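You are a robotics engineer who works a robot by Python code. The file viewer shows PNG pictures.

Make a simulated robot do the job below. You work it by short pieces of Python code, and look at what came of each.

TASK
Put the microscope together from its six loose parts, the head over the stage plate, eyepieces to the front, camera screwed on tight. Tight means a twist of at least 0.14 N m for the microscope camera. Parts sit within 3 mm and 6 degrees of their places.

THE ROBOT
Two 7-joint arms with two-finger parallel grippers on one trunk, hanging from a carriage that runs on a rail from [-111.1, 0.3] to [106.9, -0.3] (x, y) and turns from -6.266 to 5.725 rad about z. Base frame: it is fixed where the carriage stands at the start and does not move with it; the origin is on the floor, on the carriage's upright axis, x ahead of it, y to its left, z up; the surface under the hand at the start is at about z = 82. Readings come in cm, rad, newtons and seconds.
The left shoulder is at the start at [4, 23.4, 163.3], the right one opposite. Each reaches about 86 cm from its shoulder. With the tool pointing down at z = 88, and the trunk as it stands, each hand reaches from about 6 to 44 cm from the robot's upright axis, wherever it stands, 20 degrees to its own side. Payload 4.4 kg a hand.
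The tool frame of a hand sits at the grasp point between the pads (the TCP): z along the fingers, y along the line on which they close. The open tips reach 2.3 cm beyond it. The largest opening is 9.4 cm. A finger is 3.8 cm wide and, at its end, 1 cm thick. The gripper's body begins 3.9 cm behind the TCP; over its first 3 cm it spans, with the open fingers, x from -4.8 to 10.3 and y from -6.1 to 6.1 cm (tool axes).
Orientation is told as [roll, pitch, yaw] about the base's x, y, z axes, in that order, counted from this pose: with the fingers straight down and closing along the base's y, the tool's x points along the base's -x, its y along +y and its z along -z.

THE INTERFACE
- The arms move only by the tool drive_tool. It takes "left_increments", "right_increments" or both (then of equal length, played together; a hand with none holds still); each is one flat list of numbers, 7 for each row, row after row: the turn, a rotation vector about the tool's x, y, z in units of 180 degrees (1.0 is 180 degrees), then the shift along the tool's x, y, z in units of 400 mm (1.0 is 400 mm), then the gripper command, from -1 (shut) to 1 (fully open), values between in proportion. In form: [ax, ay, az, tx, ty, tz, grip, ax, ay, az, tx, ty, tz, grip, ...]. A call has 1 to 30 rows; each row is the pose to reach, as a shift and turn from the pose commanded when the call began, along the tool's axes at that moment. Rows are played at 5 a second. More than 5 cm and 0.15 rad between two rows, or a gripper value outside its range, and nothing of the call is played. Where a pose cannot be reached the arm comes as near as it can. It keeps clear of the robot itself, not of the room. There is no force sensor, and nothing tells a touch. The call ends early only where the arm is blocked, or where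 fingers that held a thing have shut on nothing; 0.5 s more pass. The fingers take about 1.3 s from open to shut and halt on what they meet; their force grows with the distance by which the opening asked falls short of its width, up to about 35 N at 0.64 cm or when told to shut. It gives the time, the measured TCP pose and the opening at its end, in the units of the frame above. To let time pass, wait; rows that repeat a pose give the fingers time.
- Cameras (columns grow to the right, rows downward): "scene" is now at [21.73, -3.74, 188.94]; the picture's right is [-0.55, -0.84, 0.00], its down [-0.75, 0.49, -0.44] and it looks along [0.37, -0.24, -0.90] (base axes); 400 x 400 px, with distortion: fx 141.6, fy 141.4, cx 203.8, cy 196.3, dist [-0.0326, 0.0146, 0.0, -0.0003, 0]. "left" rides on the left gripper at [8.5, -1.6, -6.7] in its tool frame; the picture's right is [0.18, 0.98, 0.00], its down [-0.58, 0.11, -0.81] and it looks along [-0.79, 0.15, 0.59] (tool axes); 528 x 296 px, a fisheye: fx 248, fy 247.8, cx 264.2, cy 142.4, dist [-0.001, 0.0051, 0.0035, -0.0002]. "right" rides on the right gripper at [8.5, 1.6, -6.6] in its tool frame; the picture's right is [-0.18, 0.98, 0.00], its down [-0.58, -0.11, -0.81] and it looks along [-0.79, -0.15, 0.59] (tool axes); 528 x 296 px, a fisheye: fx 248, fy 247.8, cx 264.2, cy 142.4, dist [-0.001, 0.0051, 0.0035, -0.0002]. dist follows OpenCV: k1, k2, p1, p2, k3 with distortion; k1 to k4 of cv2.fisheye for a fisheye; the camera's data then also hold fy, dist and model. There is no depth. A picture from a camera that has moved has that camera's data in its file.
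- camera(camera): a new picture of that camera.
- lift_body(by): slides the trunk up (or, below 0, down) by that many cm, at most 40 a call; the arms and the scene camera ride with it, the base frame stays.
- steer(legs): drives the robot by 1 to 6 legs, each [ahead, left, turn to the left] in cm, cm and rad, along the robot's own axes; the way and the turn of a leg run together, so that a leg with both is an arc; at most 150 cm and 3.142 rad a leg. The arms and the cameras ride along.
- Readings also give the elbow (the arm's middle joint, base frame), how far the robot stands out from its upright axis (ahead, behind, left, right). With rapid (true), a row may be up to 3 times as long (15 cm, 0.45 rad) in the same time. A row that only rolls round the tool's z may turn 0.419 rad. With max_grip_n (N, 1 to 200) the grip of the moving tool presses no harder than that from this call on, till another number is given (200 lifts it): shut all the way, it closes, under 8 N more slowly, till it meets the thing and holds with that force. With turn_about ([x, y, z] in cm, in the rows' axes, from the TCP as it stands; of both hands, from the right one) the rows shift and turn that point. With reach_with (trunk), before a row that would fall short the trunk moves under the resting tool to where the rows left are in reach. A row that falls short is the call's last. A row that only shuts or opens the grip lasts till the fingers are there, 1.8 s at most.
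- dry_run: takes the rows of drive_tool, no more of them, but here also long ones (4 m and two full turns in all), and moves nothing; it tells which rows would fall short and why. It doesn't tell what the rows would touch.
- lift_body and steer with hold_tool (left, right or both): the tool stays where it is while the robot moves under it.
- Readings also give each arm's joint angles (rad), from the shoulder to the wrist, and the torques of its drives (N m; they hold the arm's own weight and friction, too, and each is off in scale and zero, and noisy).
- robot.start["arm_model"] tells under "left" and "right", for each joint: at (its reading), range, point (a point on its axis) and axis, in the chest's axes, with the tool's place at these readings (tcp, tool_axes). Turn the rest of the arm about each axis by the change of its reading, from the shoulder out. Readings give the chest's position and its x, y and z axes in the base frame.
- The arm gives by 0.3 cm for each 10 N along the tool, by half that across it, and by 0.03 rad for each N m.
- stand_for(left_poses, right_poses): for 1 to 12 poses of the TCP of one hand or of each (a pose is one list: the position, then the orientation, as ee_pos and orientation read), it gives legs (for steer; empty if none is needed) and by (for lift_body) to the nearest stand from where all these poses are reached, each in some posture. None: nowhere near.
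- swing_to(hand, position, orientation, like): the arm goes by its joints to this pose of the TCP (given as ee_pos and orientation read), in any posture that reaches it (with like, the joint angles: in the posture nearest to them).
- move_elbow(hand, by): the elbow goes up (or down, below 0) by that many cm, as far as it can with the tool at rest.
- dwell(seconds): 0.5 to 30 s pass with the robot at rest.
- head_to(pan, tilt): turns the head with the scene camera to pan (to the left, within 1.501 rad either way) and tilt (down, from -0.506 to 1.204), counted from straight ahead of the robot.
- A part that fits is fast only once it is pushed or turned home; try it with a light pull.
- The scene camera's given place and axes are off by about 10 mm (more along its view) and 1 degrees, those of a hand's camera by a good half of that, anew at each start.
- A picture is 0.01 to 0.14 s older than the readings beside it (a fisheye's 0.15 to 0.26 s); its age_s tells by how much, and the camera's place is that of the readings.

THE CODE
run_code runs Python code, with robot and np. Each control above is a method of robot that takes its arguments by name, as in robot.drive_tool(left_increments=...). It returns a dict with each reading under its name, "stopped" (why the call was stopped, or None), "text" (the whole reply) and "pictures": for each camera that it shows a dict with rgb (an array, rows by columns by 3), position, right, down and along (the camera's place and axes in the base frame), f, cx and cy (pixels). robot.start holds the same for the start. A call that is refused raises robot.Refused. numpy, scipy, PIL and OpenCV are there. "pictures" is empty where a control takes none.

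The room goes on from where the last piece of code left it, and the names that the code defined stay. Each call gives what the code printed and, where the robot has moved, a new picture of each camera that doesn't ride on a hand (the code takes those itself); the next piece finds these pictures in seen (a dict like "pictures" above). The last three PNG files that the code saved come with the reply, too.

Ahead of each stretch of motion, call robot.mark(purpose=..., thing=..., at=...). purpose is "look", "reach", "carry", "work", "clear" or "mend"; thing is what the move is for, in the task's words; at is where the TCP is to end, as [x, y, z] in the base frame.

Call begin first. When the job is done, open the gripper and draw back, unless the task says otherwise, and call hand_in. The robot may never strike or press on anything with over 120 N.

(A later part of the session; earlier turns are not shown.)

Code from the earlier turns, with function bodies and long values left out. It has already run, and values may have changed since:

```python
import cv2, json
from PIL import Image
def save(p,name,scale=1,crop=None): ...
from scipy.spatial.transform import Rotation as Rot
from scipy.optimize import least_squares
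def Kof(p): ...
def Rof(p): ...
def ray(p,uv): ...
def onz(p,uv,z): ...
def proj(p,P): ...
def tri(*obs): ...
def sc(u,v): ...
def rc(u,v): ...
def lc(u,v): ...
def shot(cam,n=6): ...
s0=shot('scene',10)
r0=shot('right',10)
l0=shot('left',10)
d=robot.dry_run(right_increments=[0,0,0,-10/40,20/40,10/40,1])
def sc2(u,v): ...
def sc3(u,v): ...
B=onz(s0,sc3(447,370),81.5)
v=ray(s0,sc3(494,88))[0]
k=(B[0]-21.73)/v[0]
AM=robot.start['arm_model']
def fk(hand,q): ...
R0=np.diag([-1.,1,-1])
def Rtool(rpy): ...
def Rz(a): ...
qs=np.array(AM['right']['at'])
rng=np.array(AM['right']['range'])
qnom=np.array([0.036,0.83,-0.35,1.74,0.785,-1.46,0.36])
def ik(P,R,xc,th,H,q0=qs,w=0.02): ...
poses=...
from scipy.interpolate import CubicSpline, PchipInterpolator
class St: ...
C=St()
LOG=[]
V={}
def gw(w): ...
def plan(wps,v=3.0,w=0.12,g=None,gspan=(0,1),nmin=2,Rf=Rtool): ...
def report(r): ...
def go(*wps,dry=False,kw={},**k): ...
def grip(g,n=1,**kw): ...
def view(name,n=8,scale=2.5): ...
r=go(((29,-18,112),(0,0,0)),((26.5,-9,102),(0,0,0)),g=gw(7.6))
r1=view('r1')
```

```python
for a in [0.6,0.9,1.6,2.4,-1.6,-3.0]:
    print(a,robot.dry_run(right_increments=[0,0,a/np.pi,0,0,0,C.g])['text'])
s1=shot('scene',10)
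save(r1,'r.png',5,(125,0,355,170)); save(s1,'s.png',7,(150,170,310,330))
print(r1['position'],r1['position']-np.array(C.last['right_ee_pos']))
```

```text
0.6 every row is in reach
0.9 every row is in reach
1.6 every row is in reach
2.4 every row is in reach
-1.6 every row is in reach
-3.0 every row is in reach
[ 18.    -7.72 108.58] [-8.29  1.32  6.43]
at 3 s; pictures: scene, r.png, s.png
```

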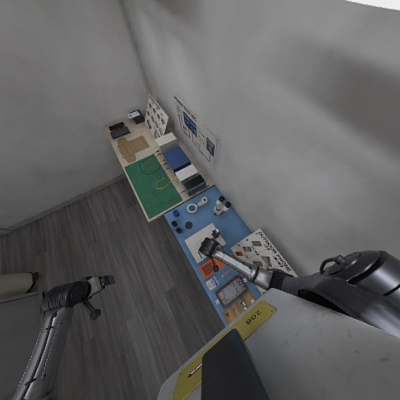

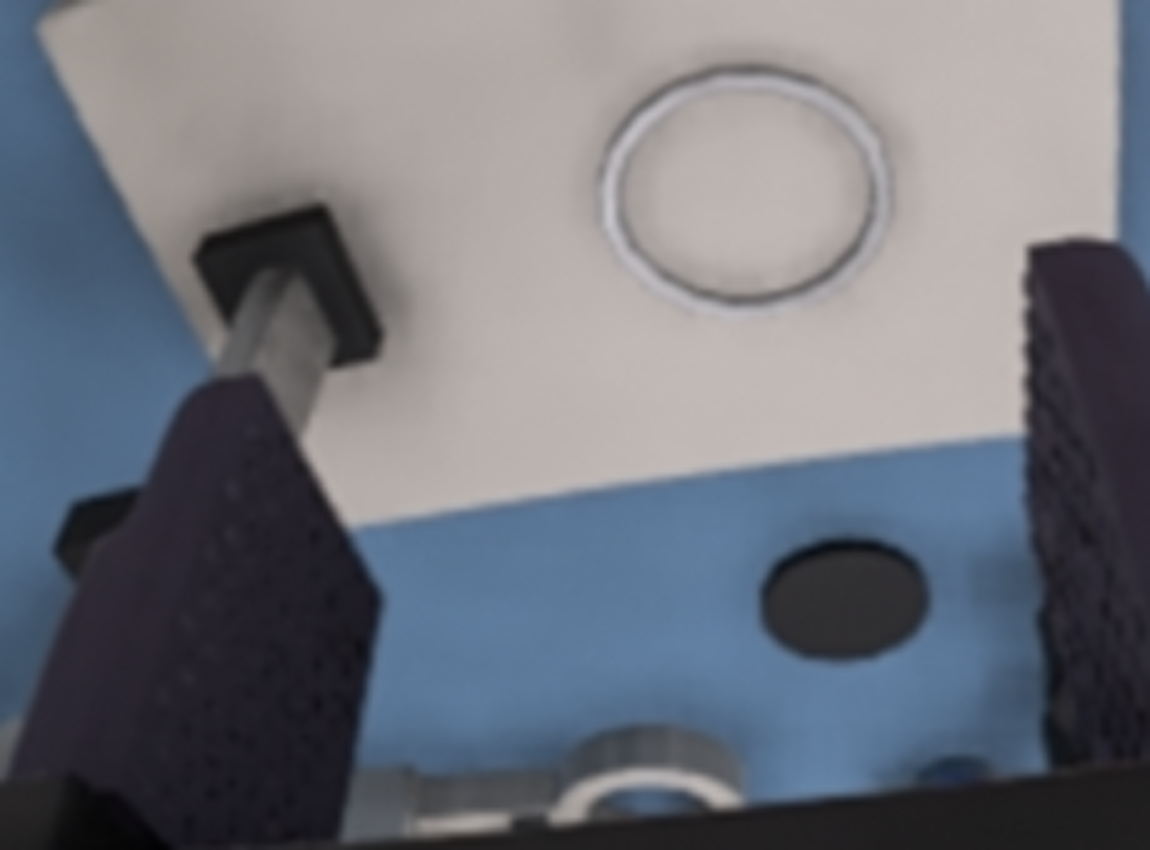

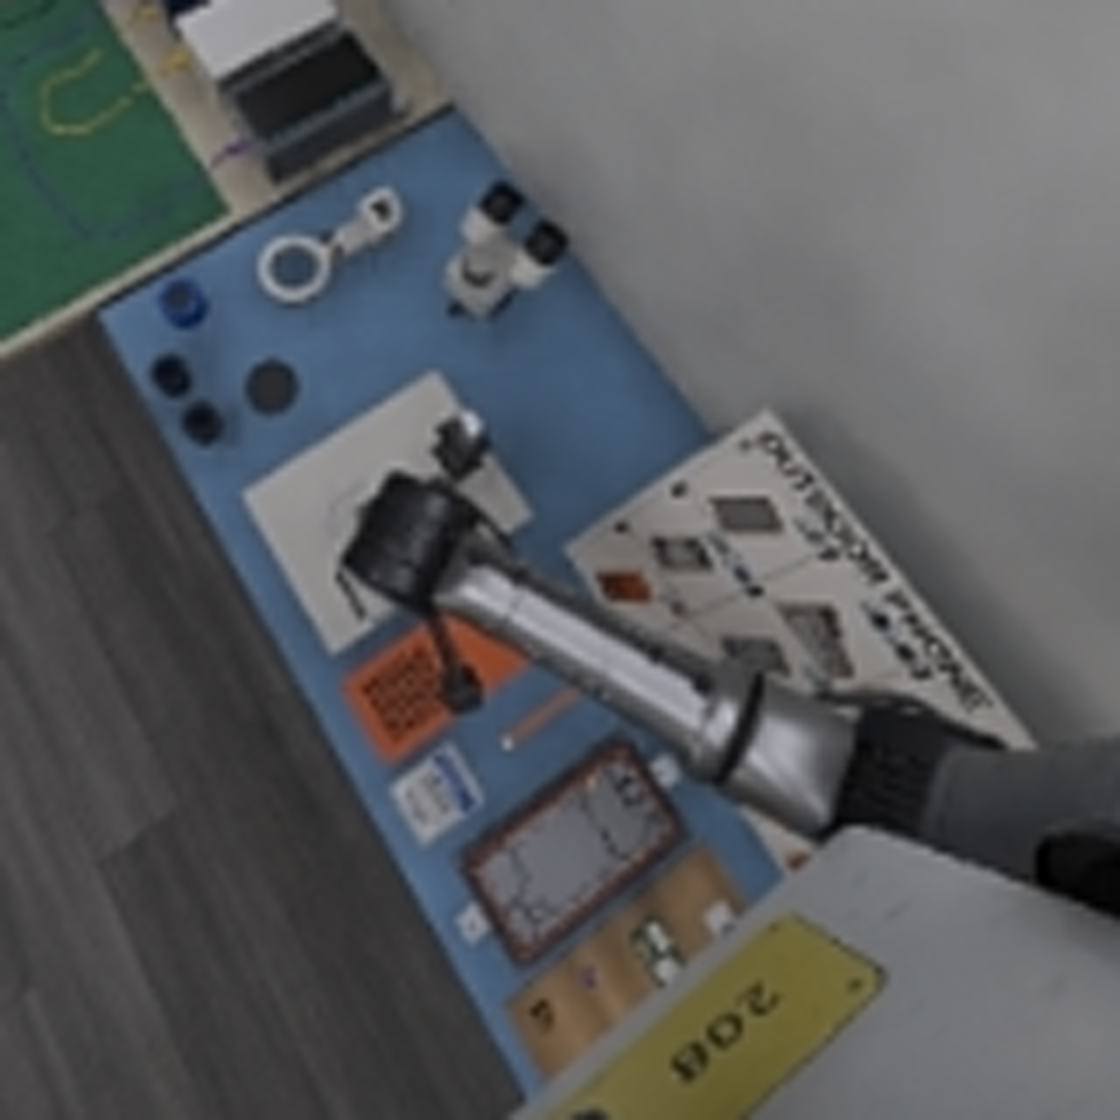

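```python
r=robot.steer(legs=[[22,0,0]])
print(r['text'])
C.p=C.p+[22,0,0]; report(r)
r2=view('r2'); s2=shot('scene',10); l2=shot('left',8)
save(s2,'s.png',7,(165,190,325,350))
```

```text
clock: 4.9
left_ee_pos: [60.53, 40.86, 115.39]
left_orientation: [-0.001, -0.002, 0.002]
left_width: 9.37
left_joint angles: [0.037, 0.827, -0.354, 1.738, 0.785, -1.464, 0.365]
left_joint torques: [7.32, 9.05, 5.07, 2.94, 0.0, -0.13, 0.02]
left_elbow: [29.86, 50.32, 137.34]
right_ee_pos: [48.33, -9.1, 102.06]
right_orientation: [0.0, -0.001, -0.001]
right_width: 7.61
right_joint angles: [-0.227, 0.049, -0.469, 1.648, -0.061, -1.424, 0.478]
right_joint torques: [5.52, -3.09, -0.99, 10.3, 0.03, 0.0, -0.11]
right_elbow: [20.22, -23.86, 126.37]
trunk travel left (down, up): [-77.0, 0.0]
robot x, y, heading: [22.17, 0.14, 0.002]
stands out: [43.7, 9.4, 58.5, 30.4]
chest position: [21.84, -0.14, 163.21]
chest axes: [[1.0, 0.0011, 0.0], [-0.0011, 1.0, -0.0001], [0.0, 0.0001, 1.0]]
head pan, tilt: [-0.578, 1.117]
t=4.9 stop=None cmd=[ 48.5  -9.  102. ] [0. 0. 0.] err=[-0.17 -0.1   0.06] rot=[-0.    -0.001 -0.001] w=7.61
   fk-cmd [-0.258 -0.293  0.013] elbow [20.22, -23.86, 126.37] out [43.7, 9.4, 58.5, 30.4] chest [21.84, -0.14, 163.21] [22.17, 0.14, 0.002]
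   q [-0.227  0.049 -0.469  1.648 -0.061 -1.424  0.478] tau [5.52, -3.09, -0.99, 10.3, 0.03, 0.0, -0.11]
at 5 s; pictures: scene, r.png, s.png
```

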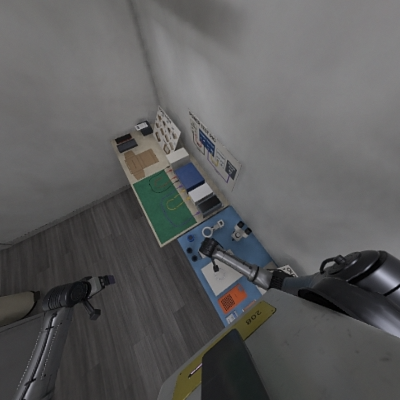

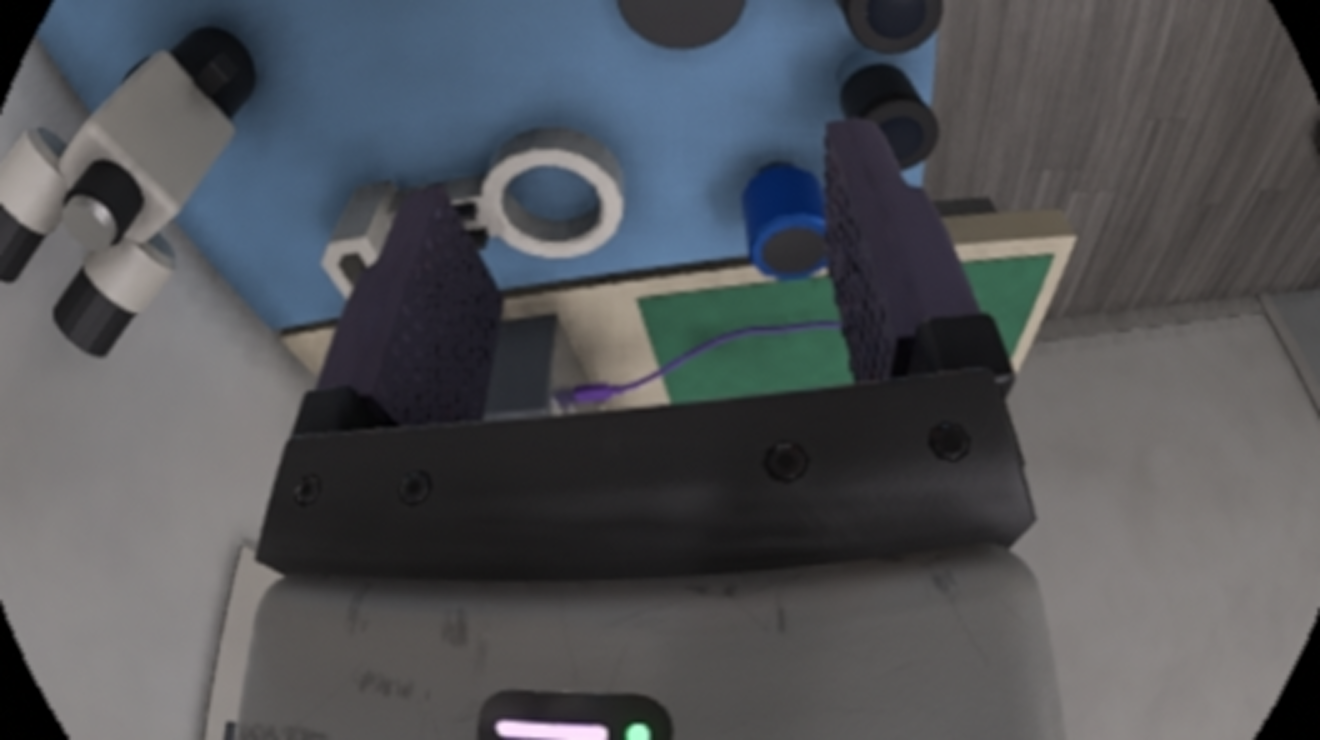

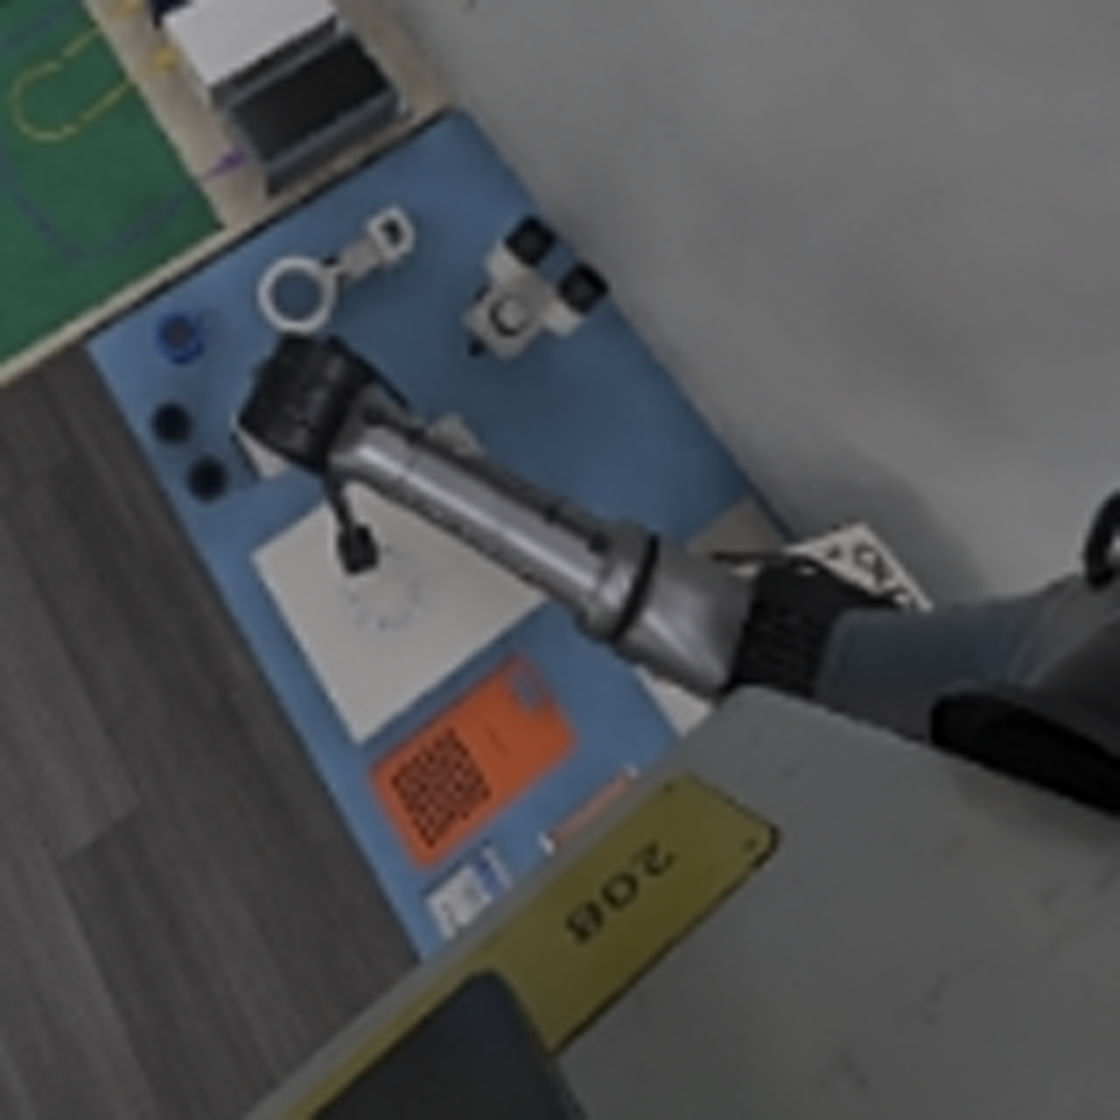

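```python
def sc4(u,v): return (165+(u+.5)/7-.5,190+(v+.5)/7-.5)
print('board top',tri((s1,sc(767,408)),(s2,sc4(862,522))))
print('mat corner',tri((s1,sc(98,313)),(s2,sc4(85,340))),tri((s1,sc(335,654)),(s2,sc4(358,745))))
for k,p in V.items():
    Rr=Rtool(p['read']['right_orientation']); print(k,Rr.T@(p['position']-np.array(p['read']['right_ee_pos'])),Rot.from_matrix(Rr.T@Rof(p)).as_rotvec())
def ortho(R):
    u,_,vt=np.linalg.svd(R); return u@vt
def corr(p,he,dv=np.zeros(6)):
    R=ortho(Rof(p)); q=dict(p)
    q['position']=p['position']+R@he[:3]+dv[:3]
    R2=Rot.from_rotvec(dv[3:]).as_matrix()@R@Rot.from_rotvec(he[3:]).as_matrix()
    q['right'],q['down'],q['along']=R2.T
    return q
PTS={'plate':{'r0':(984,99),'r1':(735,303)},'gm':{'r0':(1133,252),'r2':(1055,254)},'b2':{'r0':(1145,241),'r2':(1076,236)},
'tb':{'r0':(592,294),'r2':(281,330)},'e1':{'r0':(1099,130),'r2':(895,12)},'e2':{'r0':(1083,189),'r2':(899,135)},'port':{'r0':(701,188),'r2':(88,222)},
'far':{'r0':(1261,291),'r1':(1237,330),'r2':(1258,296)},'ring':{'r1':(638,410),'r2':(551,203)}}
names=list(PTS); X0=np.array([tri(*[(V[k],rc(*uv)) for k,uv in PTS[n].items()])[0] for n in names]); print(X0)
def f(x):
    he=x[:6]; X=x[6:].reshape(-1,3); out=[he[:3]/.5,he[3:]/.01]
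    for i,n in enumerate(names):
        for k,uv in PTS[n].items(): out.append((proj(corr(V[k],he),X[i])-rc(*uv))/.5)
    return np.concatenate(out)
s=least_squares(f,np.r_[np.zeros(6),X0.ravel()]); print(s.x[:6],s.fun.round(1)); print(dict(zip(names,s.x[6:].reshape(-1,3))))
save(r2,'r.png',7,(0,0,130,150)); save(r2,'r2.png',6,(120,35,260,135));save(r2,'r3.png',7,(270,0,400,130))
```

```text
board top (array([ 20.348, -39.784, 110.016]), [array([-0.3 ,  0.21]), array([ 0.34, -0.22])])
mat corner (array([69.354,  3.234, 82.179]), [array([-0.02,  0.02]), array([ 0.03, -0.02])]) (array([24.893, -0.534, 84.676]), [array([-0.25,  0.16]), array([ 0.25, -0.21])])
r0 [ 8.235  1.342 -6.538] [-0.677 -0.815  1.611]
r1 [ 8.286  1.303 -6.438] [-0.677 -0.815  1.613]
r2 [ 8.435  1.422 -6.608] [-0.677 -0.815  1.61 ]
[[ 49.699  -8.639  81.154]
 [ 69.471  14.332  81.308]
 [ 68.826  16.392  80.364]
 [ 68.467 -45.316  80.156]
 [ 49.625  -0.372  86.152]
 [ 55.742   0.051  86.034]
 [ 45.843 -31.635  94.474]
 [191.72  192.5    -2.376]
 [ 59.992 -17.596  82.343]]
[ 0.001 -0.006 -0.004 -0.008 -0.003  0.   ] [ 0.  -0.  -0.  -0.8 -0.3  0.  -0.3 -0.3  0.2  0.3 -0.   0.8 -0.  -0.5 -0.1  0.7  0.  -0.4 -0.  -0.4  0.   0.3 -0.3  0.4  0.1 -0.2  0.1 -0.4 -0.1  0.2 -0.
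  0.1 -0.  -0.  -1.1  0.5 -0.8 -0.5  1.7  0.   0.8 -0.3 -0.5  0.2]
{'plate': array([50.091, -8.822, 81.23 ]), 'gm': array([70.471, 14.64 , 80.954]), 'b2': array([69.816, 16.726, 79.982]), 'tb': array([ 68.678, -45.573,  80.481]), 'e1': array([49.907, -0.528, 86.239]), 'e2': array([56.079, -0.047, 86.046]), 'port': array([ 45.958, -31.768,  94.616]), 'far': array([194.357, 193.04 ,  -2.573]), 'ring': array([ 59.976, -17.679,  82.772])}
at 5 s; pictures: r.png, r2.png, r3.png
```

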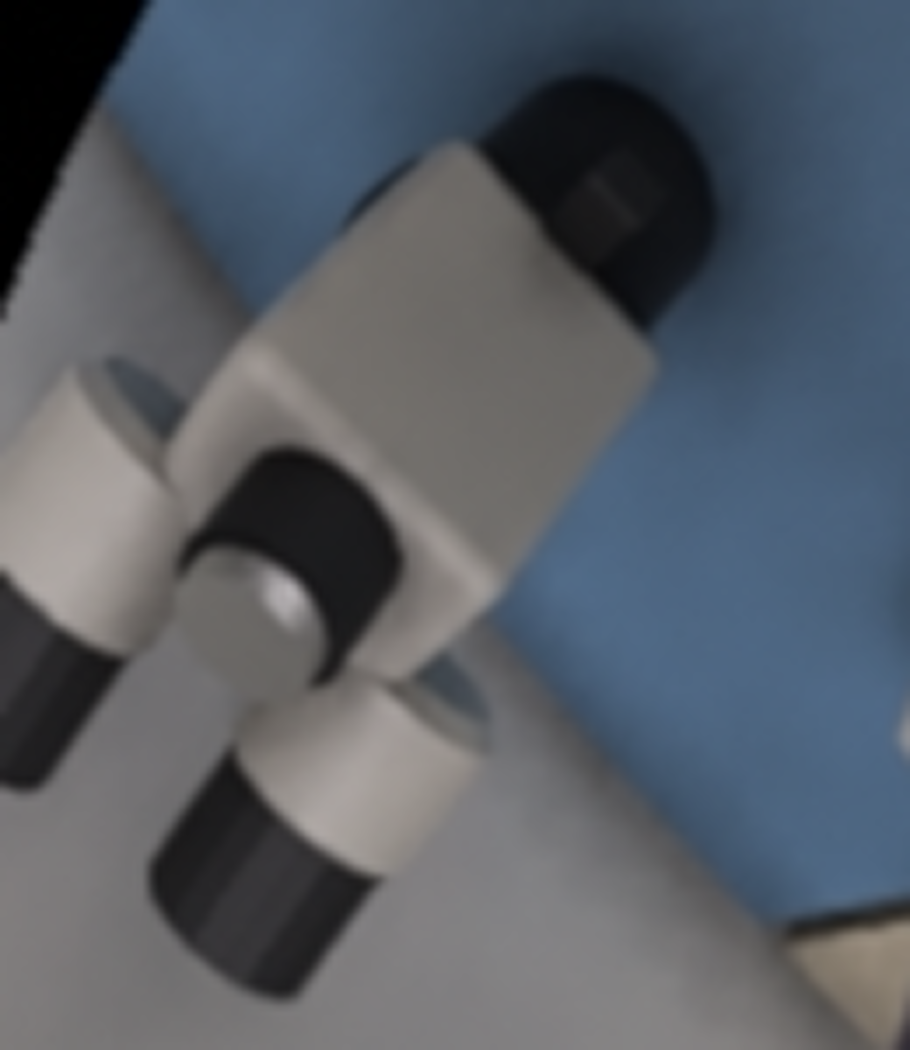

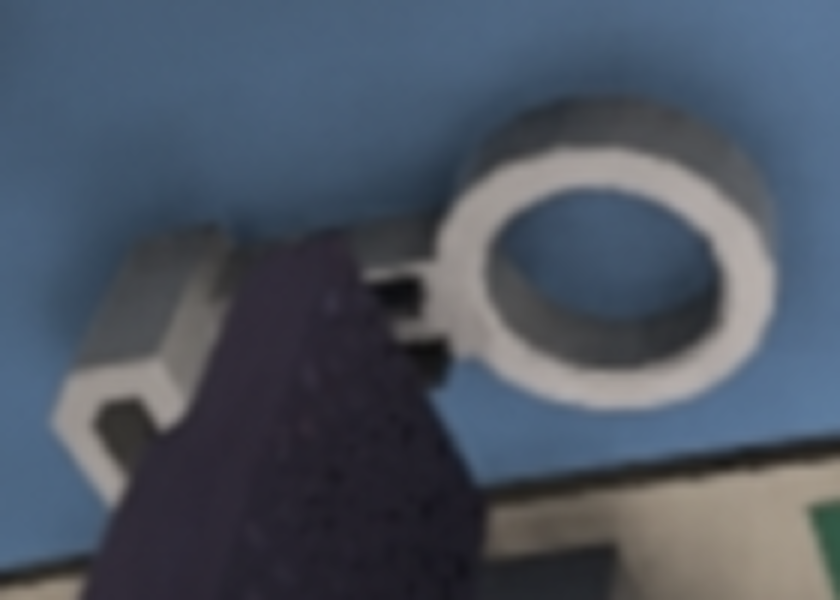

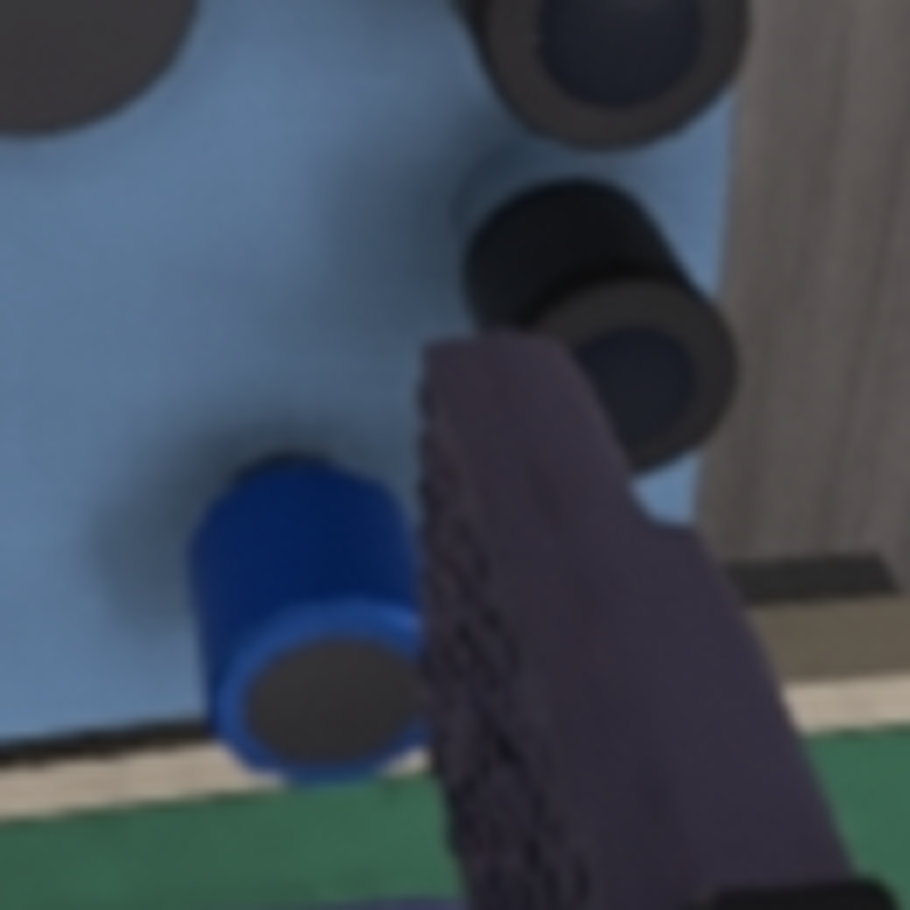

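```python
HE=s.x[:6].copy()
def zoom(p,crop,sc_=10,gam=0.7,step=5):
    im=p['f32'][crop[1]:crop[3],crop[0]:crop[2]]
    im=np.clip(cv2.resize(im,None,fx=sc_,fy=sc_,interpolation=cv2.INTER_CUBIC),0,255)
    im=np.ascontiguousarray((255*(im/255)**gam).astype(np.uint8))
    if step:
        for u in range(-(-crop[0]//step)*step,crop[2],step):
            x=int((u-crop[0]+.5)*sc_); cv2.line(im,(x,0),(x,6),(255,255,0),1)
            if u%(2*step)==0: cv2.putText(im,str(u),(x-12,18),0,.4,(255,255,0),1)
        for v in range(-(-crop[1]//step)*step,crop[3],step):
            y=int((v-crop[1]+.5)*sc_); cv2.line(im,(0,y),(6,y),(255,255,0),1)
            if v%(2*step)==0: cv2.putText(im,str(v),(8,y+4),0,.4,(255,255,0),1)
    return im
def put(im,n): Image.fromarray(im).save(n)
put(np.hstack([zoom(r0,(120,70,195,180),8,.55),zoom(r1,(133,68,208,178),8,.55)]),'a.png')
put(np.hstack([zoom(r0,(340,40,415,160),8,.55),zoom(r1,(322,40,397,160),8,.55)]),'b.png')
```

```text
at 5 s; pictures: a.png, b.png
```

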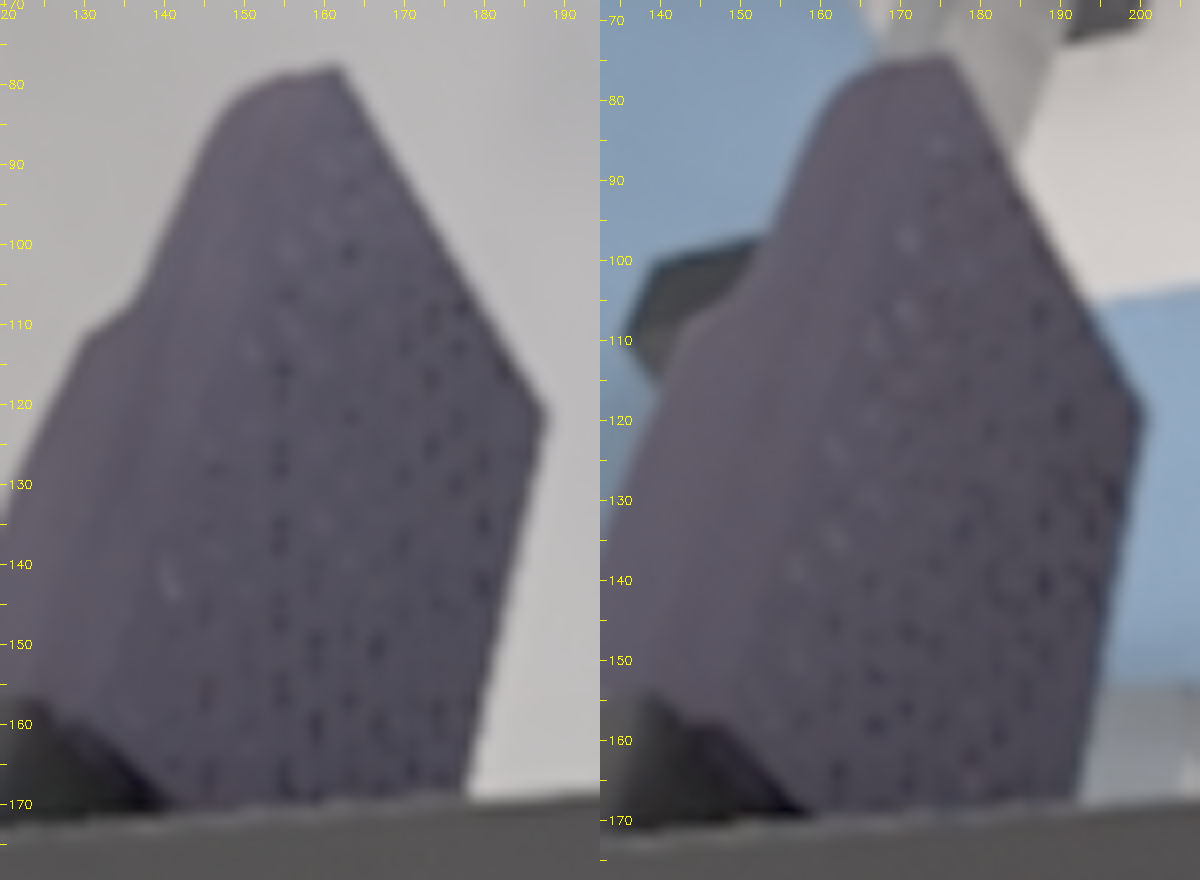

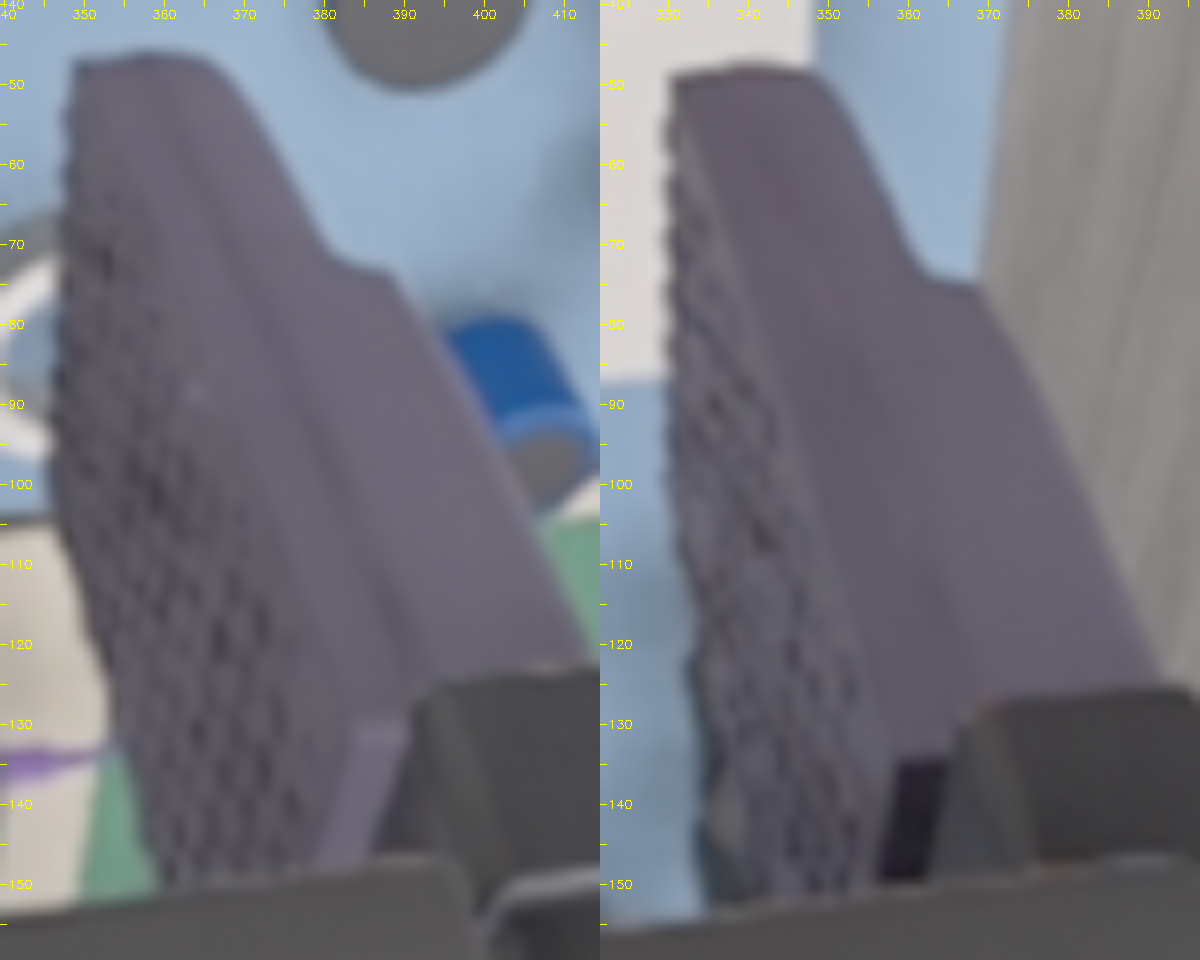

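```python
Rct0=Rot.from_rotvec(np.mean([Rot.from_matrix(Rtool(p['read']['right_orientation']).T@Rof(p)).as_rotvec() for p in V.values()],0)).as_matrix(); print(Rct0.T)
tct0=np.array([8.5,1.6,-6.6])
INTR={k:r0[k] for k in ['f','fy','cx','cy','dist','model']}
def camat(P,R,he):
    q=dict(INTR); q['position']=P+R@(tct0+he[:3]); R2=R@Rct0@Rot.from_rotvec(he[3:]).as_matrix(); q['right'],q['down'],q['along']=R2.T; return q
FO=[(9.4,1,-1,(162.0,77.6),.4),(9.4,-1,-1,(188.0,121.3),.4),(9.4,1,1,(348.5,47.0),.4),(9.4,-1,1,(345.8,100),2),(7.61,1,-1,(175.6,74.0),.4),(7.61,-1,-1,(200.9,118.5),.4),(7.61,1,1,(330.0,48.6),.4)]
def fres(he,a,dw):
    c=camat(np.zeros(3),np.eye(3),he)
    return np.concatenate([(proj(c,[sx*a,sy*(w/2+dw),2.3])-uv)/sg for w,sx,sy,uv,sg in FO])
def f(x):
    he=x[:6]; X=x[8:].reshape(-1,3); out=[he[:3]/.5,he[3:]/.01,[(x[6]-1.85)/.15,x[7]/.05],fres(he,x[6],x[7])]
    for i,n in enumerate(names):
        for k,uv in PTS[n].items():
            rd=V[k]['read']; out.append((proj(camat(np.array(rd['right_ee_pos']),Rtool(rd['right_orientation']),he),X[i])-rc(*uv))/.7)
    return np.concatenate(out)
s=least_squares(f,np.r_[np.zeros(6),1.9,0,X0.ravel()]); print(s.x[:8],np.sqrt(np.diag(np.linalg.inv(s.jac.T@s.jac)))[:8],s.fun.round(1)); print(dict(zip(names,s.x[8:].reshape(-1,3))))
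```

```text
[[-0.184  0.983 -0.   ]
 [-0.582 -0.109 -0.806]
 [-0.792 -0.148  0.592]]
[-0.185  0.403 -0.793 -0.01  -0.005  0.003  1.789  0.019] [0.098 0.075 0.102 0.004 0.005 0.003 0.024 0.042] [-0.4  0.8 -1.6 -1.  -0.5  0.3 -0.4  0.4 -1.5  0.2  0.  -1.1  0.1 -0.1 -0.1  0.2  1.1  0.2  0.5  0.8 -0.2 -0.1 -0.1 -0.1  0.1  0.1 -0.   0.6 -0.  -0.4 -0.1
  0.5  0.  -0.3 -0.  -0.4  0.   0.3 -0.5  0.7  0.2 -0.4  0.  -0.1 -0.   0.1 -0.   0.  -0.  -0.  -0.8  0.5 -0.6 -0.4  1.3 -0.1  0.5 -0.2 -0.3  0.1]
{'plate': array([50.205, -8.171, 82.143]), 'gm': array([70.053, 14.67 , 82.447]), 'b2': array([69.351, 16.659, 81.56 ]), 'tb': array([ 68.76 , -45.048,  81.292]), 'e1': array([49.996, -0.009, 87.267]), 'e2': array([56.064,  0.418, 87.164]), 'port': array([ 46.032, -31.156,  95.403]), 'far': array([200.577, 200.141,  -4.951]), 'ring': array([ 59.939, -17.028,  83.83 ])}
at 5 s; pictures: none, as the robot has not moved
```

```python
HE=s.x[:6].copy()
r=robot.lift_body(by=-9); C.p=C.p+[0,0,-9]; report(r); print(r['text'])
r3=view('r3')
```

```text
t=6.5 stop=None cmd=[48.5 -9.  93. ] [0. 0. 0.] err=[-0.04 -0.17  0.14] rot=[-0.    -0.001 -0.001] w=7.61
   fk-cmd [-0.125 -0.239  0.185] elbow [20.43, -24.02, 117.44] out [43.7, 9.4, 58.5, 30.3] chest [21.98, -0.08, 154.35] [21.86, 0.05, 0.005]
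   q [-0.227  0.049 -0.469  1.649 -0.061 -1.426  0.478] tau [5.49, -3.63, -0.87, 9.99, 0.0, 0.05, -0.1]
clock: 6.5
left_ee_pos: [60.67, 40.84, 106.62]
left_orientation: [-0.001, -0.002, 0.002]
left_width: 9.37
left_joint angles: [0.037, 0.829, -0.354, 1.74, 0.785, -1.466, 0.365]
left_joint torques: [7.15, 8.88, 5.06, 2.98, -0.1, -0.03, -0.12]
left_elbow: [29.83, 50.45, 128.42]
right_ee_pos: [48.46, -9.17, 93.14]
right_orientation: [0.0, -0.001, -0.001]
right_width: 7.61
right_joint angles: [-0.227, 0.049, -0.469, 1.649, -0.061, -1.426, 0.478]
right_joint torques: [5.49, -3.63, -0.87, 9.99, 0.0, 0.05, -0.1]
right_elbow: [20.43, -24.02, 117.44]
trunk travel left (down, up): [-68.0, 9.0]
robot x, y, heading: [21.86, 0.05, 0.005]
stands out: [43.7, 9.4, 58.5, 30.3]
chest position: [21.98, -0.08, 154.35]
chest axes: [[1.0, 0.0012, 0.0001], [-0.0012, 1.0, 0.0001], [-0.0001, -0.0001, 1.0]]
head pan, tilt: [-0.578, 1.117]
at 7 s; pictures: scene, r.png
```

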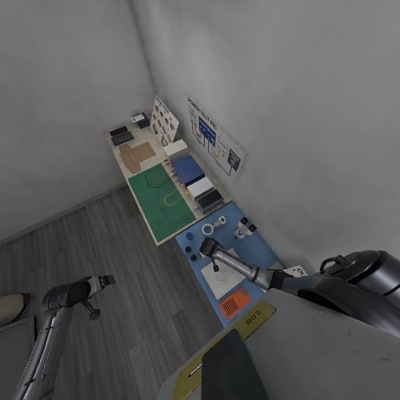

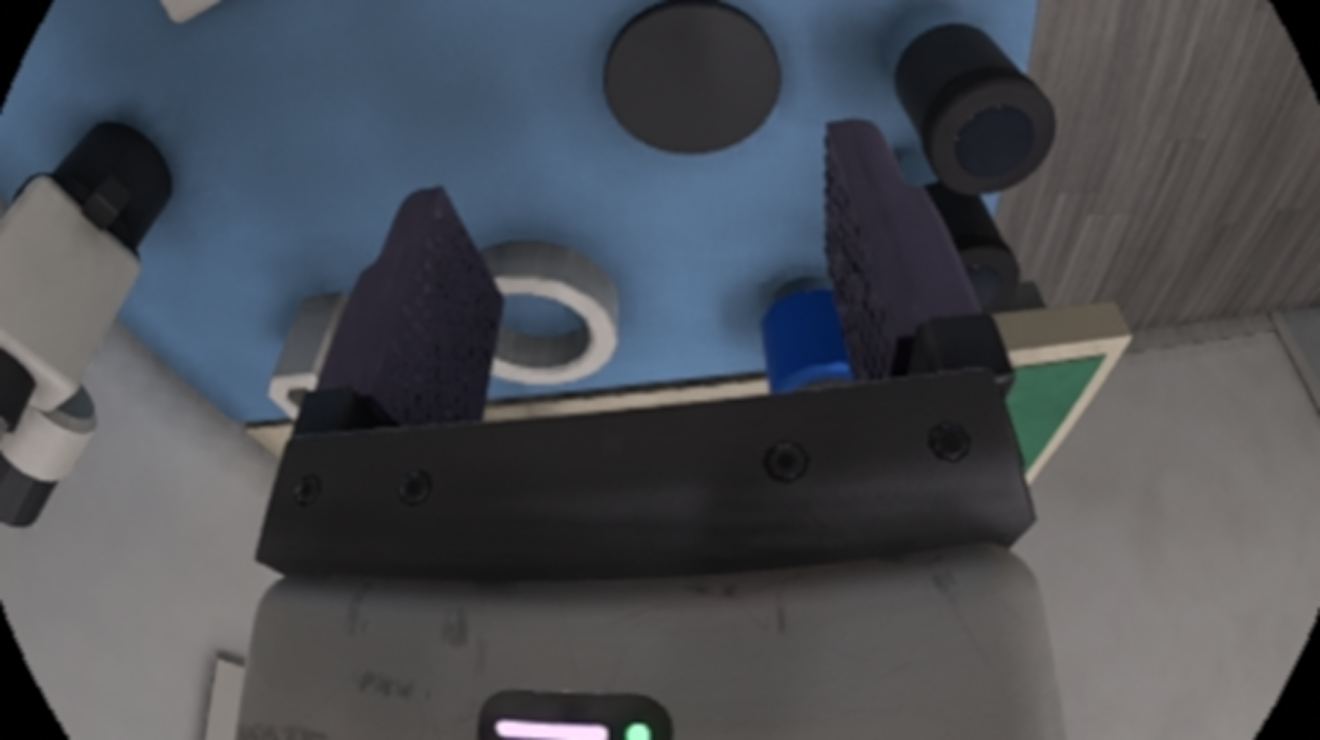

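```python
from scipy.ndimage import map_coordinates, gaussian_filter1d
PAR={};PRI={}
def par(**k):
    for n,v in k.items():
        m,sg=v if isinstance(v,tuple) else (v,2.0)
        PAR[n]=float(m);PRI[n]=(float(m),sg)
class Rec(dict):
    def __init__(s,d): super().__init__(d); s.used=set()
    def __getitem__(s,k): s.used.add(k); return super().__getitem__(k)
def vec(P,n,k=6): return np.array([P[f'{n}{i}'] for i in range(k)])
for i in range(6): par(**{f'he{i}':(0,.5 if i<3 else .01)}); PAR[f'he{i}']=HE[i]
par(fa=(1.8,.15),fdw=(0,.05))
def RV(v):
    return cv2.Rodrigues(np.asarray(v,float))[0]
def addview(n):
    p=V[n]; rd=p['read']; R=ortho(.5*Rtool(rd['right_orientation'])+.5*Rof(p)@Rct0.T)
    p['P0']=np.array(rd['right_ee_pos'],float); p['R0']=R
    for i in range(6): par(**{f'v{n}_{i}':(0,.08 if i<3 else .001)})
def tcp(P,n):
    d=vec(P,f'v{n}_'); return V[n]['P0']+d[:3], RV(d[3:])@V[n]['R0']
def camv(P,n):
    t,R=tcp(P,n); he=vec(P,'he'); q=dict(INTR); q['position']=t+R@(tct0+he[:3]); q['right'],q['down'],q['along']=(R@Rct0@RV(he[3:])).T; return q
class Cyl:
    def __init__(s,c,R,z0,z1,r,ri=0): s.c=np.array(c,float);s.R=R;s.z0=z0;s.z1=z1;s.r=r;s.ri=ri
    def names(s): return ['b','t','s1','s2']+(['ti','bi'] if s.ri else [])
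    def edge(s,e,t,o):
        if e[0]=='s':
            d=s.R.T@(o-s.c); a=np.arctan2(d[1],d[0])+(1 if e=='s1' else -1)*np.arccos(min(1,s.r/np.hypot(d[0],d[1])))
            L=np.c_[np.full(len(t),s.r*np.cos(a)),np.full(len(t),s.r*np.sin(a)),s.z0+t*(s.z1-s.z0)]
        else:
            r=s.ri if e[-1]=='i' else s.r; L=np.c_[r*np.cos(2*np.pi*t),r*np.sin(2*np.pi*t),np.full(len(t),s.z1 if e[0]=='t' else s.z0)]
        return s.c+L@s.R.T
    def inside(s,X,m=.01):
        L=(X-s.c)@s.R; r=np.hypot(L[...,0],L[...,1]); return (r<s.r-m)&(r>(s.ri+m if s.ri else -1))&(L[...,2]>s.z0+m)&(L[...,2]<s.z1-m)
class Pri:
    def __init__(s,c,R,z0,z1,poly,solid=True): s.c=np.array(c,float);s.R=R;s.z0=z0;s.z1=z1;s.p=np.array(poly,float);s.solid=solid
    def names(s): return [k+str(i) for k in 'tbv' for i in range(len(s.p))]
    def edge(s,e,t,o):
        i=int(e[1:]); a=s.p[i]; b=s.p[(i+1)%len(s.p)]
        A,B=(np.r_[a,s.z0],np.r_[a,s.z1]) if e[0]=='v' else (np.r_[a,s.z1 if e[0]=='t' else s.z0],np.r_[b,s.z1 if e[0]=='t' else s.z0])
        return s.c+(A+t[:,None]*(B-A))@s.R.T
    def inside(s,X,m=.01):
        L=(X-s.c)@s.R; ok=(L[...,2]>s.z0+m)&(L[...,2]<s.z1-m)&s.solid
        for i in range(len(s.p)):
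            a=s.p[i]; d=s.p[(i+1)%len(s.p)]-a; d=d/np.linalg.norm(d); ok&=(d[0]*(L[...,1]-a[1])-d[1]*(L[...,0]-a[0]))>m
        return ok
def rect(x0,x1,y0,y1): return [(x0,y0),(x1,y0),(x1,y1),(x0,y1)]
def fingers(P,n):
    t,R=tcp(P,n); w=V[n]['read']['right_width']/2-.1
    return [Pri(t,R,-4.5,2.4,rect(-1.9,1.95,w,w+1.2)),Pri(t,R,-4.5,2.4,rect(-1.9,1.95,-w-1.2,-w)),Pri(t,R,-4.5,.6,rect(-1.9,2.,w,w+1.7)),Pri(t,R,-4.5,.6,rect(-1.9,2.,-w-1.7,-w)),Pri(t,R,-4.5,-2,rect(-2,2.3,w+.3,w+2.2)),Pri(t,R,-4.5,-2,rect(-2,2.3,-w-2.2,-w-.3))]
MASK=np.ones((296,528),np.uint8); cv2.fillPoly(MASK,[np.array([(112,171),(250,160),(402,144),(440,180),(420,215),(432,296),(88,296),(98,220)])],0)
yy,xx=np.mgrid[:296,:528]; MASK[np.hypot(xx-264,yy-144)>276]=0; MASK[:3]=0;MASK[-3:]=0;MASK[:,:3]=0;MASK[:,-3:]=0
OBJ={};BLK={}
def pj(c,X): return proj(c,X).reshape(-1,2)
def samples(n,on,sel=None,occ=(),step=2.0):
    c=camv(PAR,n); o=c['position']; pr=OBJ[on](PAR,n); solids=list(pr.values())+fingers(PAR,n)+[q for k in occ for q in OBJ[k](PAR,n).values()]
    out=[]
    for k,q in pr.items():
        for e in q.names():
            if sel is not None and not any(fnmatch.fnmatch(k+'.'+e,a) for a in sel.split()): continue
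            uv=pj(c,q.edge(e,np.linspace(0,1,25),o)); L=np.linalg.norm(np.diff(uv,axis=0),axis=1).sum(); m=int(L/step)
            if m<2: continue
            t=(np.arange(m)+.5)/m
            if not(isinstance(q,Cyl) and e[0]!='s') and sel is not None: t=t[(t*L>1.5)&((1-t)*L>1.5)]
            if len(t)==0: continue
            X=q.edge(e,t,o); uv=pj(c,X); iu=np.round(uv).astype(int); ok=(iu[:,0]>=0)&(iu[:,0]<528)&(iu[:,1]>=0)&(iu[:,1]<296)
            ok[ok]&=MASK[iu[ok,1],iu[ok,0]]>0
            D=o-X; dist=np.linalg.norm(D,axis=1); st=np.r_[np.arange(.03,.5,.04),np.arange(.5,min(dist.min(),60),.15)]; Y=X[:,None]+(D/dist[:,None])[:,None]*st[None,:,None]
            for so in solids: ok&=~so.inside(Y).any(1)
            if ok.any():
                t=t[ok]; uv=uv[ok]; tg=pj(c,q.edge(e,t+1e-4,o))-uv; tg/=np.linalg.norm(tg,axis=1)[:,None]; out.append((k,e,t,uv,np.c_[-tg[:,1],tg[:,0]]))
    return out
import fnmatch
def measure(n,on,sel,occ=(),rad=3.0,thr=3.0,sig=.5,box=None):
    im=V[n]['f32']; ds=np.arange(-rad-1.5,rad+1.51,.25); items=[]
    for k,e,t,uv,nr in samples(n,on,sel,occ):
        tg=np.c_[nr[:,1],-nr[:,0]]; G=uv[:,None,None]+nr[:,None,None]*ds[None,:,None,None]+tg[:,None,None]*np.array([-.8,0,.8])[None,None,:,None]
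        prof=np.stack([map_coordinates(im[...,ch],[G[...,1],G[...,0]],order=1,mode='nearest').mean(2) for ch in range(3)],-1)
        g=np.linalg.norm(gaussian_filter1d(prof,2.2,axis=1,order=1,mode='nearest'),axis=2)*4/np.sqrt(3)
        keep=[];pts=[]
        for i in range(len(t)):
            if box and not box(*uv[i]): continue
            gi=g[i]; pk=[j for j in range(1,len(ds)-1) if gi[j]>=gi[j-1] and gi[j]>gi[j+1] and abs(ds[j])<=rad and gi[j]>thr]
            if not pk: continue
            j=max(pk,key=lambda j:gi[j]**.7*np.exp(-.5*(ds[j]/(.6*rad))**2)); d=ds[j]+.25*.5*(gi[j-1]-gi[j+1])/(gi[j-1]-2*gi[j]+gi[j+1])
            keep.append(i);pts.append(uv[i]+d*nr[i])
        if keep: items.append((k,e,t[keep],np.array(pts),nr[keep]))
    def res(P):
        c=camv(P,n); pr=OBJ[on](P,n); X=np.vstack([pr[k].edge(e,t,c['position']) for k,e,t,_,_ in items])
        return ((pj(c,X)-U)*N).sum(1)/sig
    if items:
        U=np.vstack([a[3] for a in items]);N=np.vstack([a[4] for a in items]); res.items=items; res.args=dict(sel=sel,occ=occ,thr=thr,sig=sig,box=box); BLK[(n,on)]=res
    else: BLK.pop((n,on),None)
SIG={}
def solve(it=4,only=None,free=None):
    B={k:b for k,b in BLK.items() if only is None or k in only}; use={}
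    for k,b in B.items():
        r=Rec(PAR); b(r); use[k]=[u for u in sorted(r.used) if free is None or any(fnmatch.fnmatch(u,a) for a in free.split())]
    nm=sorted(set(sum(use.values(),[]))); ix={a:i for i,a in enumerate(nm)}
    for _ in range(it):
        H=np.diag([1/PRI[a][1]**2 for a in nm]); g=np.array([(PAR[a]-PRI[a][0])/PRI[a][1]**2 for a in nm])
        for k,b in B.items():
            if not use[k]: continue
            r=b(PAR); J=[]
            for a in use[k]:
                v=PAR[a]; PAR[a]=v+1e-5; J.append((b(PAR)-r)/1e-5); PAR[a]=v
            J=np.array(J).T; w=1/(1+(r/1.2)**2); I=[ix[a] for a in use[k]]; H[np.ix_(I,I)]+=J.T@(J*w[:,None]); g[I]+=J.T@(w*r)
        d=-np.linalg.solve(H,g)
        for a in nm: PAR[a]+=d[ix[a]]
    SIG.update(zip(nm,np.sqrt(np.diag(np.linalg.inv(H)))))
def show(pat): print('  '.join(f'{a}={PAR[a]:.3f}({SIG.get(a,0):.3f})' for a in PAR if any(fnmatch.fnmatch(a,b) for b in pat.split())))
def remeasure(keys=None,rad=1.5):
    for k,b in list(BLK.items()):
        if hasattr(b,'args') and (keys is None or k in keys): measure(*k,rad=rad,**b.args)
def stats(keys=None): print({'/'.join(k):(len(b(PAR)),round(float(np.median(abs(b(PAR)))*1.48),2)) for k,b in BLK.items() if keys is None or k in keys})
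def overlay(n,ons,crop=None,sc_=None,gam=.7,pts=True,size=900):
    S=[a for on in ons for a in samples(n,on,None,[o for o in ons if o!=on],step=1.0)]
    if crop is None:
        U=np.vstack([a[3] for a in S]); crop=(max(0,int(U[:,0].min())-10),max(0,int(U[:,1].min())-10),min(528,int(U[:,0].max())+10),min(296,int(U[:,1].max())+10))
    if sc_ is None: sc_=max(2,min(12,int(size/max(crop[2]-crop[0],crop[3]-crop[1]))))
    im=zoom(V[n],crop,sc_,gam,step=5 if sc_>4 else 10)
    for a in S:
        for u in a[3]: cv2.circle(im,tuple(int(x) for x in np.round(((u-crop[:2]+.5)*sc_-.5)*16)),12,(0,255,0),-1,cv2.LINE_AA,4)
    if pts:
        for on in ons:
            if (n,on) in BLK and hasattr(BLK[(n,on)],'items'):
                for a in BLK[(n,on)].items:
                    for u in a[3]: cv2.circle(im,tuple(int(x) for x in np.round(((u-crop[:2]+.5)*sc_-.5)*16)),20,(255,0,0),-1,cv2.LINE_AA,4)
    return im
def row(*ims):
    h=max(i.shape[0] for i in ims); return np.hstack([np.pad(i,((0,h-i.shape[0]),(0,4),(0,0))) for i in ims])
for n in V: addview(n)
BLK[('fing','pts')]=lambda P: fres(vec(P,'he'),P['fa'],P['fdw'])
def addpt(name,obs,sg=.8):
    X=tri(*[(camv(PAR,k),uv) for k,uv in obs.items()])[0]
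    for i in range(3): par(**{f'p{name}_{i}':(X[i],50)})
    BLK[('pt',name)]=lambda P: np.concatenate([(proj(camv(P,k),vec(P,f'p{name}_',3))-uv)/sg for k,uv in obs.items()])
PTS['gm']['r3']=(1107,355);PTS['b2']['r3']=(1131,336);PTS['tb']['r3']=(245,425);PTS['far']['r3']=(1270,314)
for k in ['gm','b2','tb','far']: addpt(k,{a:rc(*b) for a,b in PTS[k].items()},1.0)
I3=np.eye(3)
par(zt=81.4,plx=50.2,ply=-8.2,plr=2.55,plh=(.6,.3),wx=33.2,wy=-9.1,wz=83.3,wr=3.1,wri=2.65,wh=(.3,.2))
OBJ['plate']=lambda P,n:{'p':Cyl([P['plx'],P['ply'],P['zt']],I3,0,P['plh'],P['plr'])}
par(bx=33.2,by=-12.2,bw=8.5,bl=12,byaw=(0,.1),bz=83.0)
OBJ['base']=lambda P,n:{'b':Pri([P['bx'],P['by'],0],Rz(P['byaw']),P['zt'],P['bz'],rect(-P['bw'],P['bw'],-P['bl'],P['bl'])),'w':Cyl([P['wx'],P['wy'],P['bz']],I3,0,P['wh'],P['wr'],P['wri'])}
par(e1x=50,e1y=0,e2x=56.06,e2y=.42,eh=5.9,er=1.6,er2=1.5,eh1=2.0,eh2=5.3,er0=1.15,erl=.95)
def eye(P,c,R): return {'n':Cyl(c,R,0,P['eh1'],P['er0']),'m':Cyl(c,R,P['eh1'],P['eh2'],P['er2']),'c':Cyl(c,R,P['eh2'],P['eh'],P['er']),'l':Cyl(c,R,P['eh']-.1,P['eh']+.01,P['erl'])}
OBJ['e1']=lambda P,n:eye(P,[P['e1x'],P['e1y'],P['zt']],I3); OBJ['e2']=lambda P,n:eye(P,[P['e2x'],P['e2y'],P['zt']],I3)
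put(overlay('r1',['base','plate']),'a.png');put(overlay('r3',['plate','e1','e2']),'b.png');put(overlay('r0',['base','plate','e1','e2']),'c.png')
```

```text
at 7 s; pictures: a.png, b.png, c.png
```

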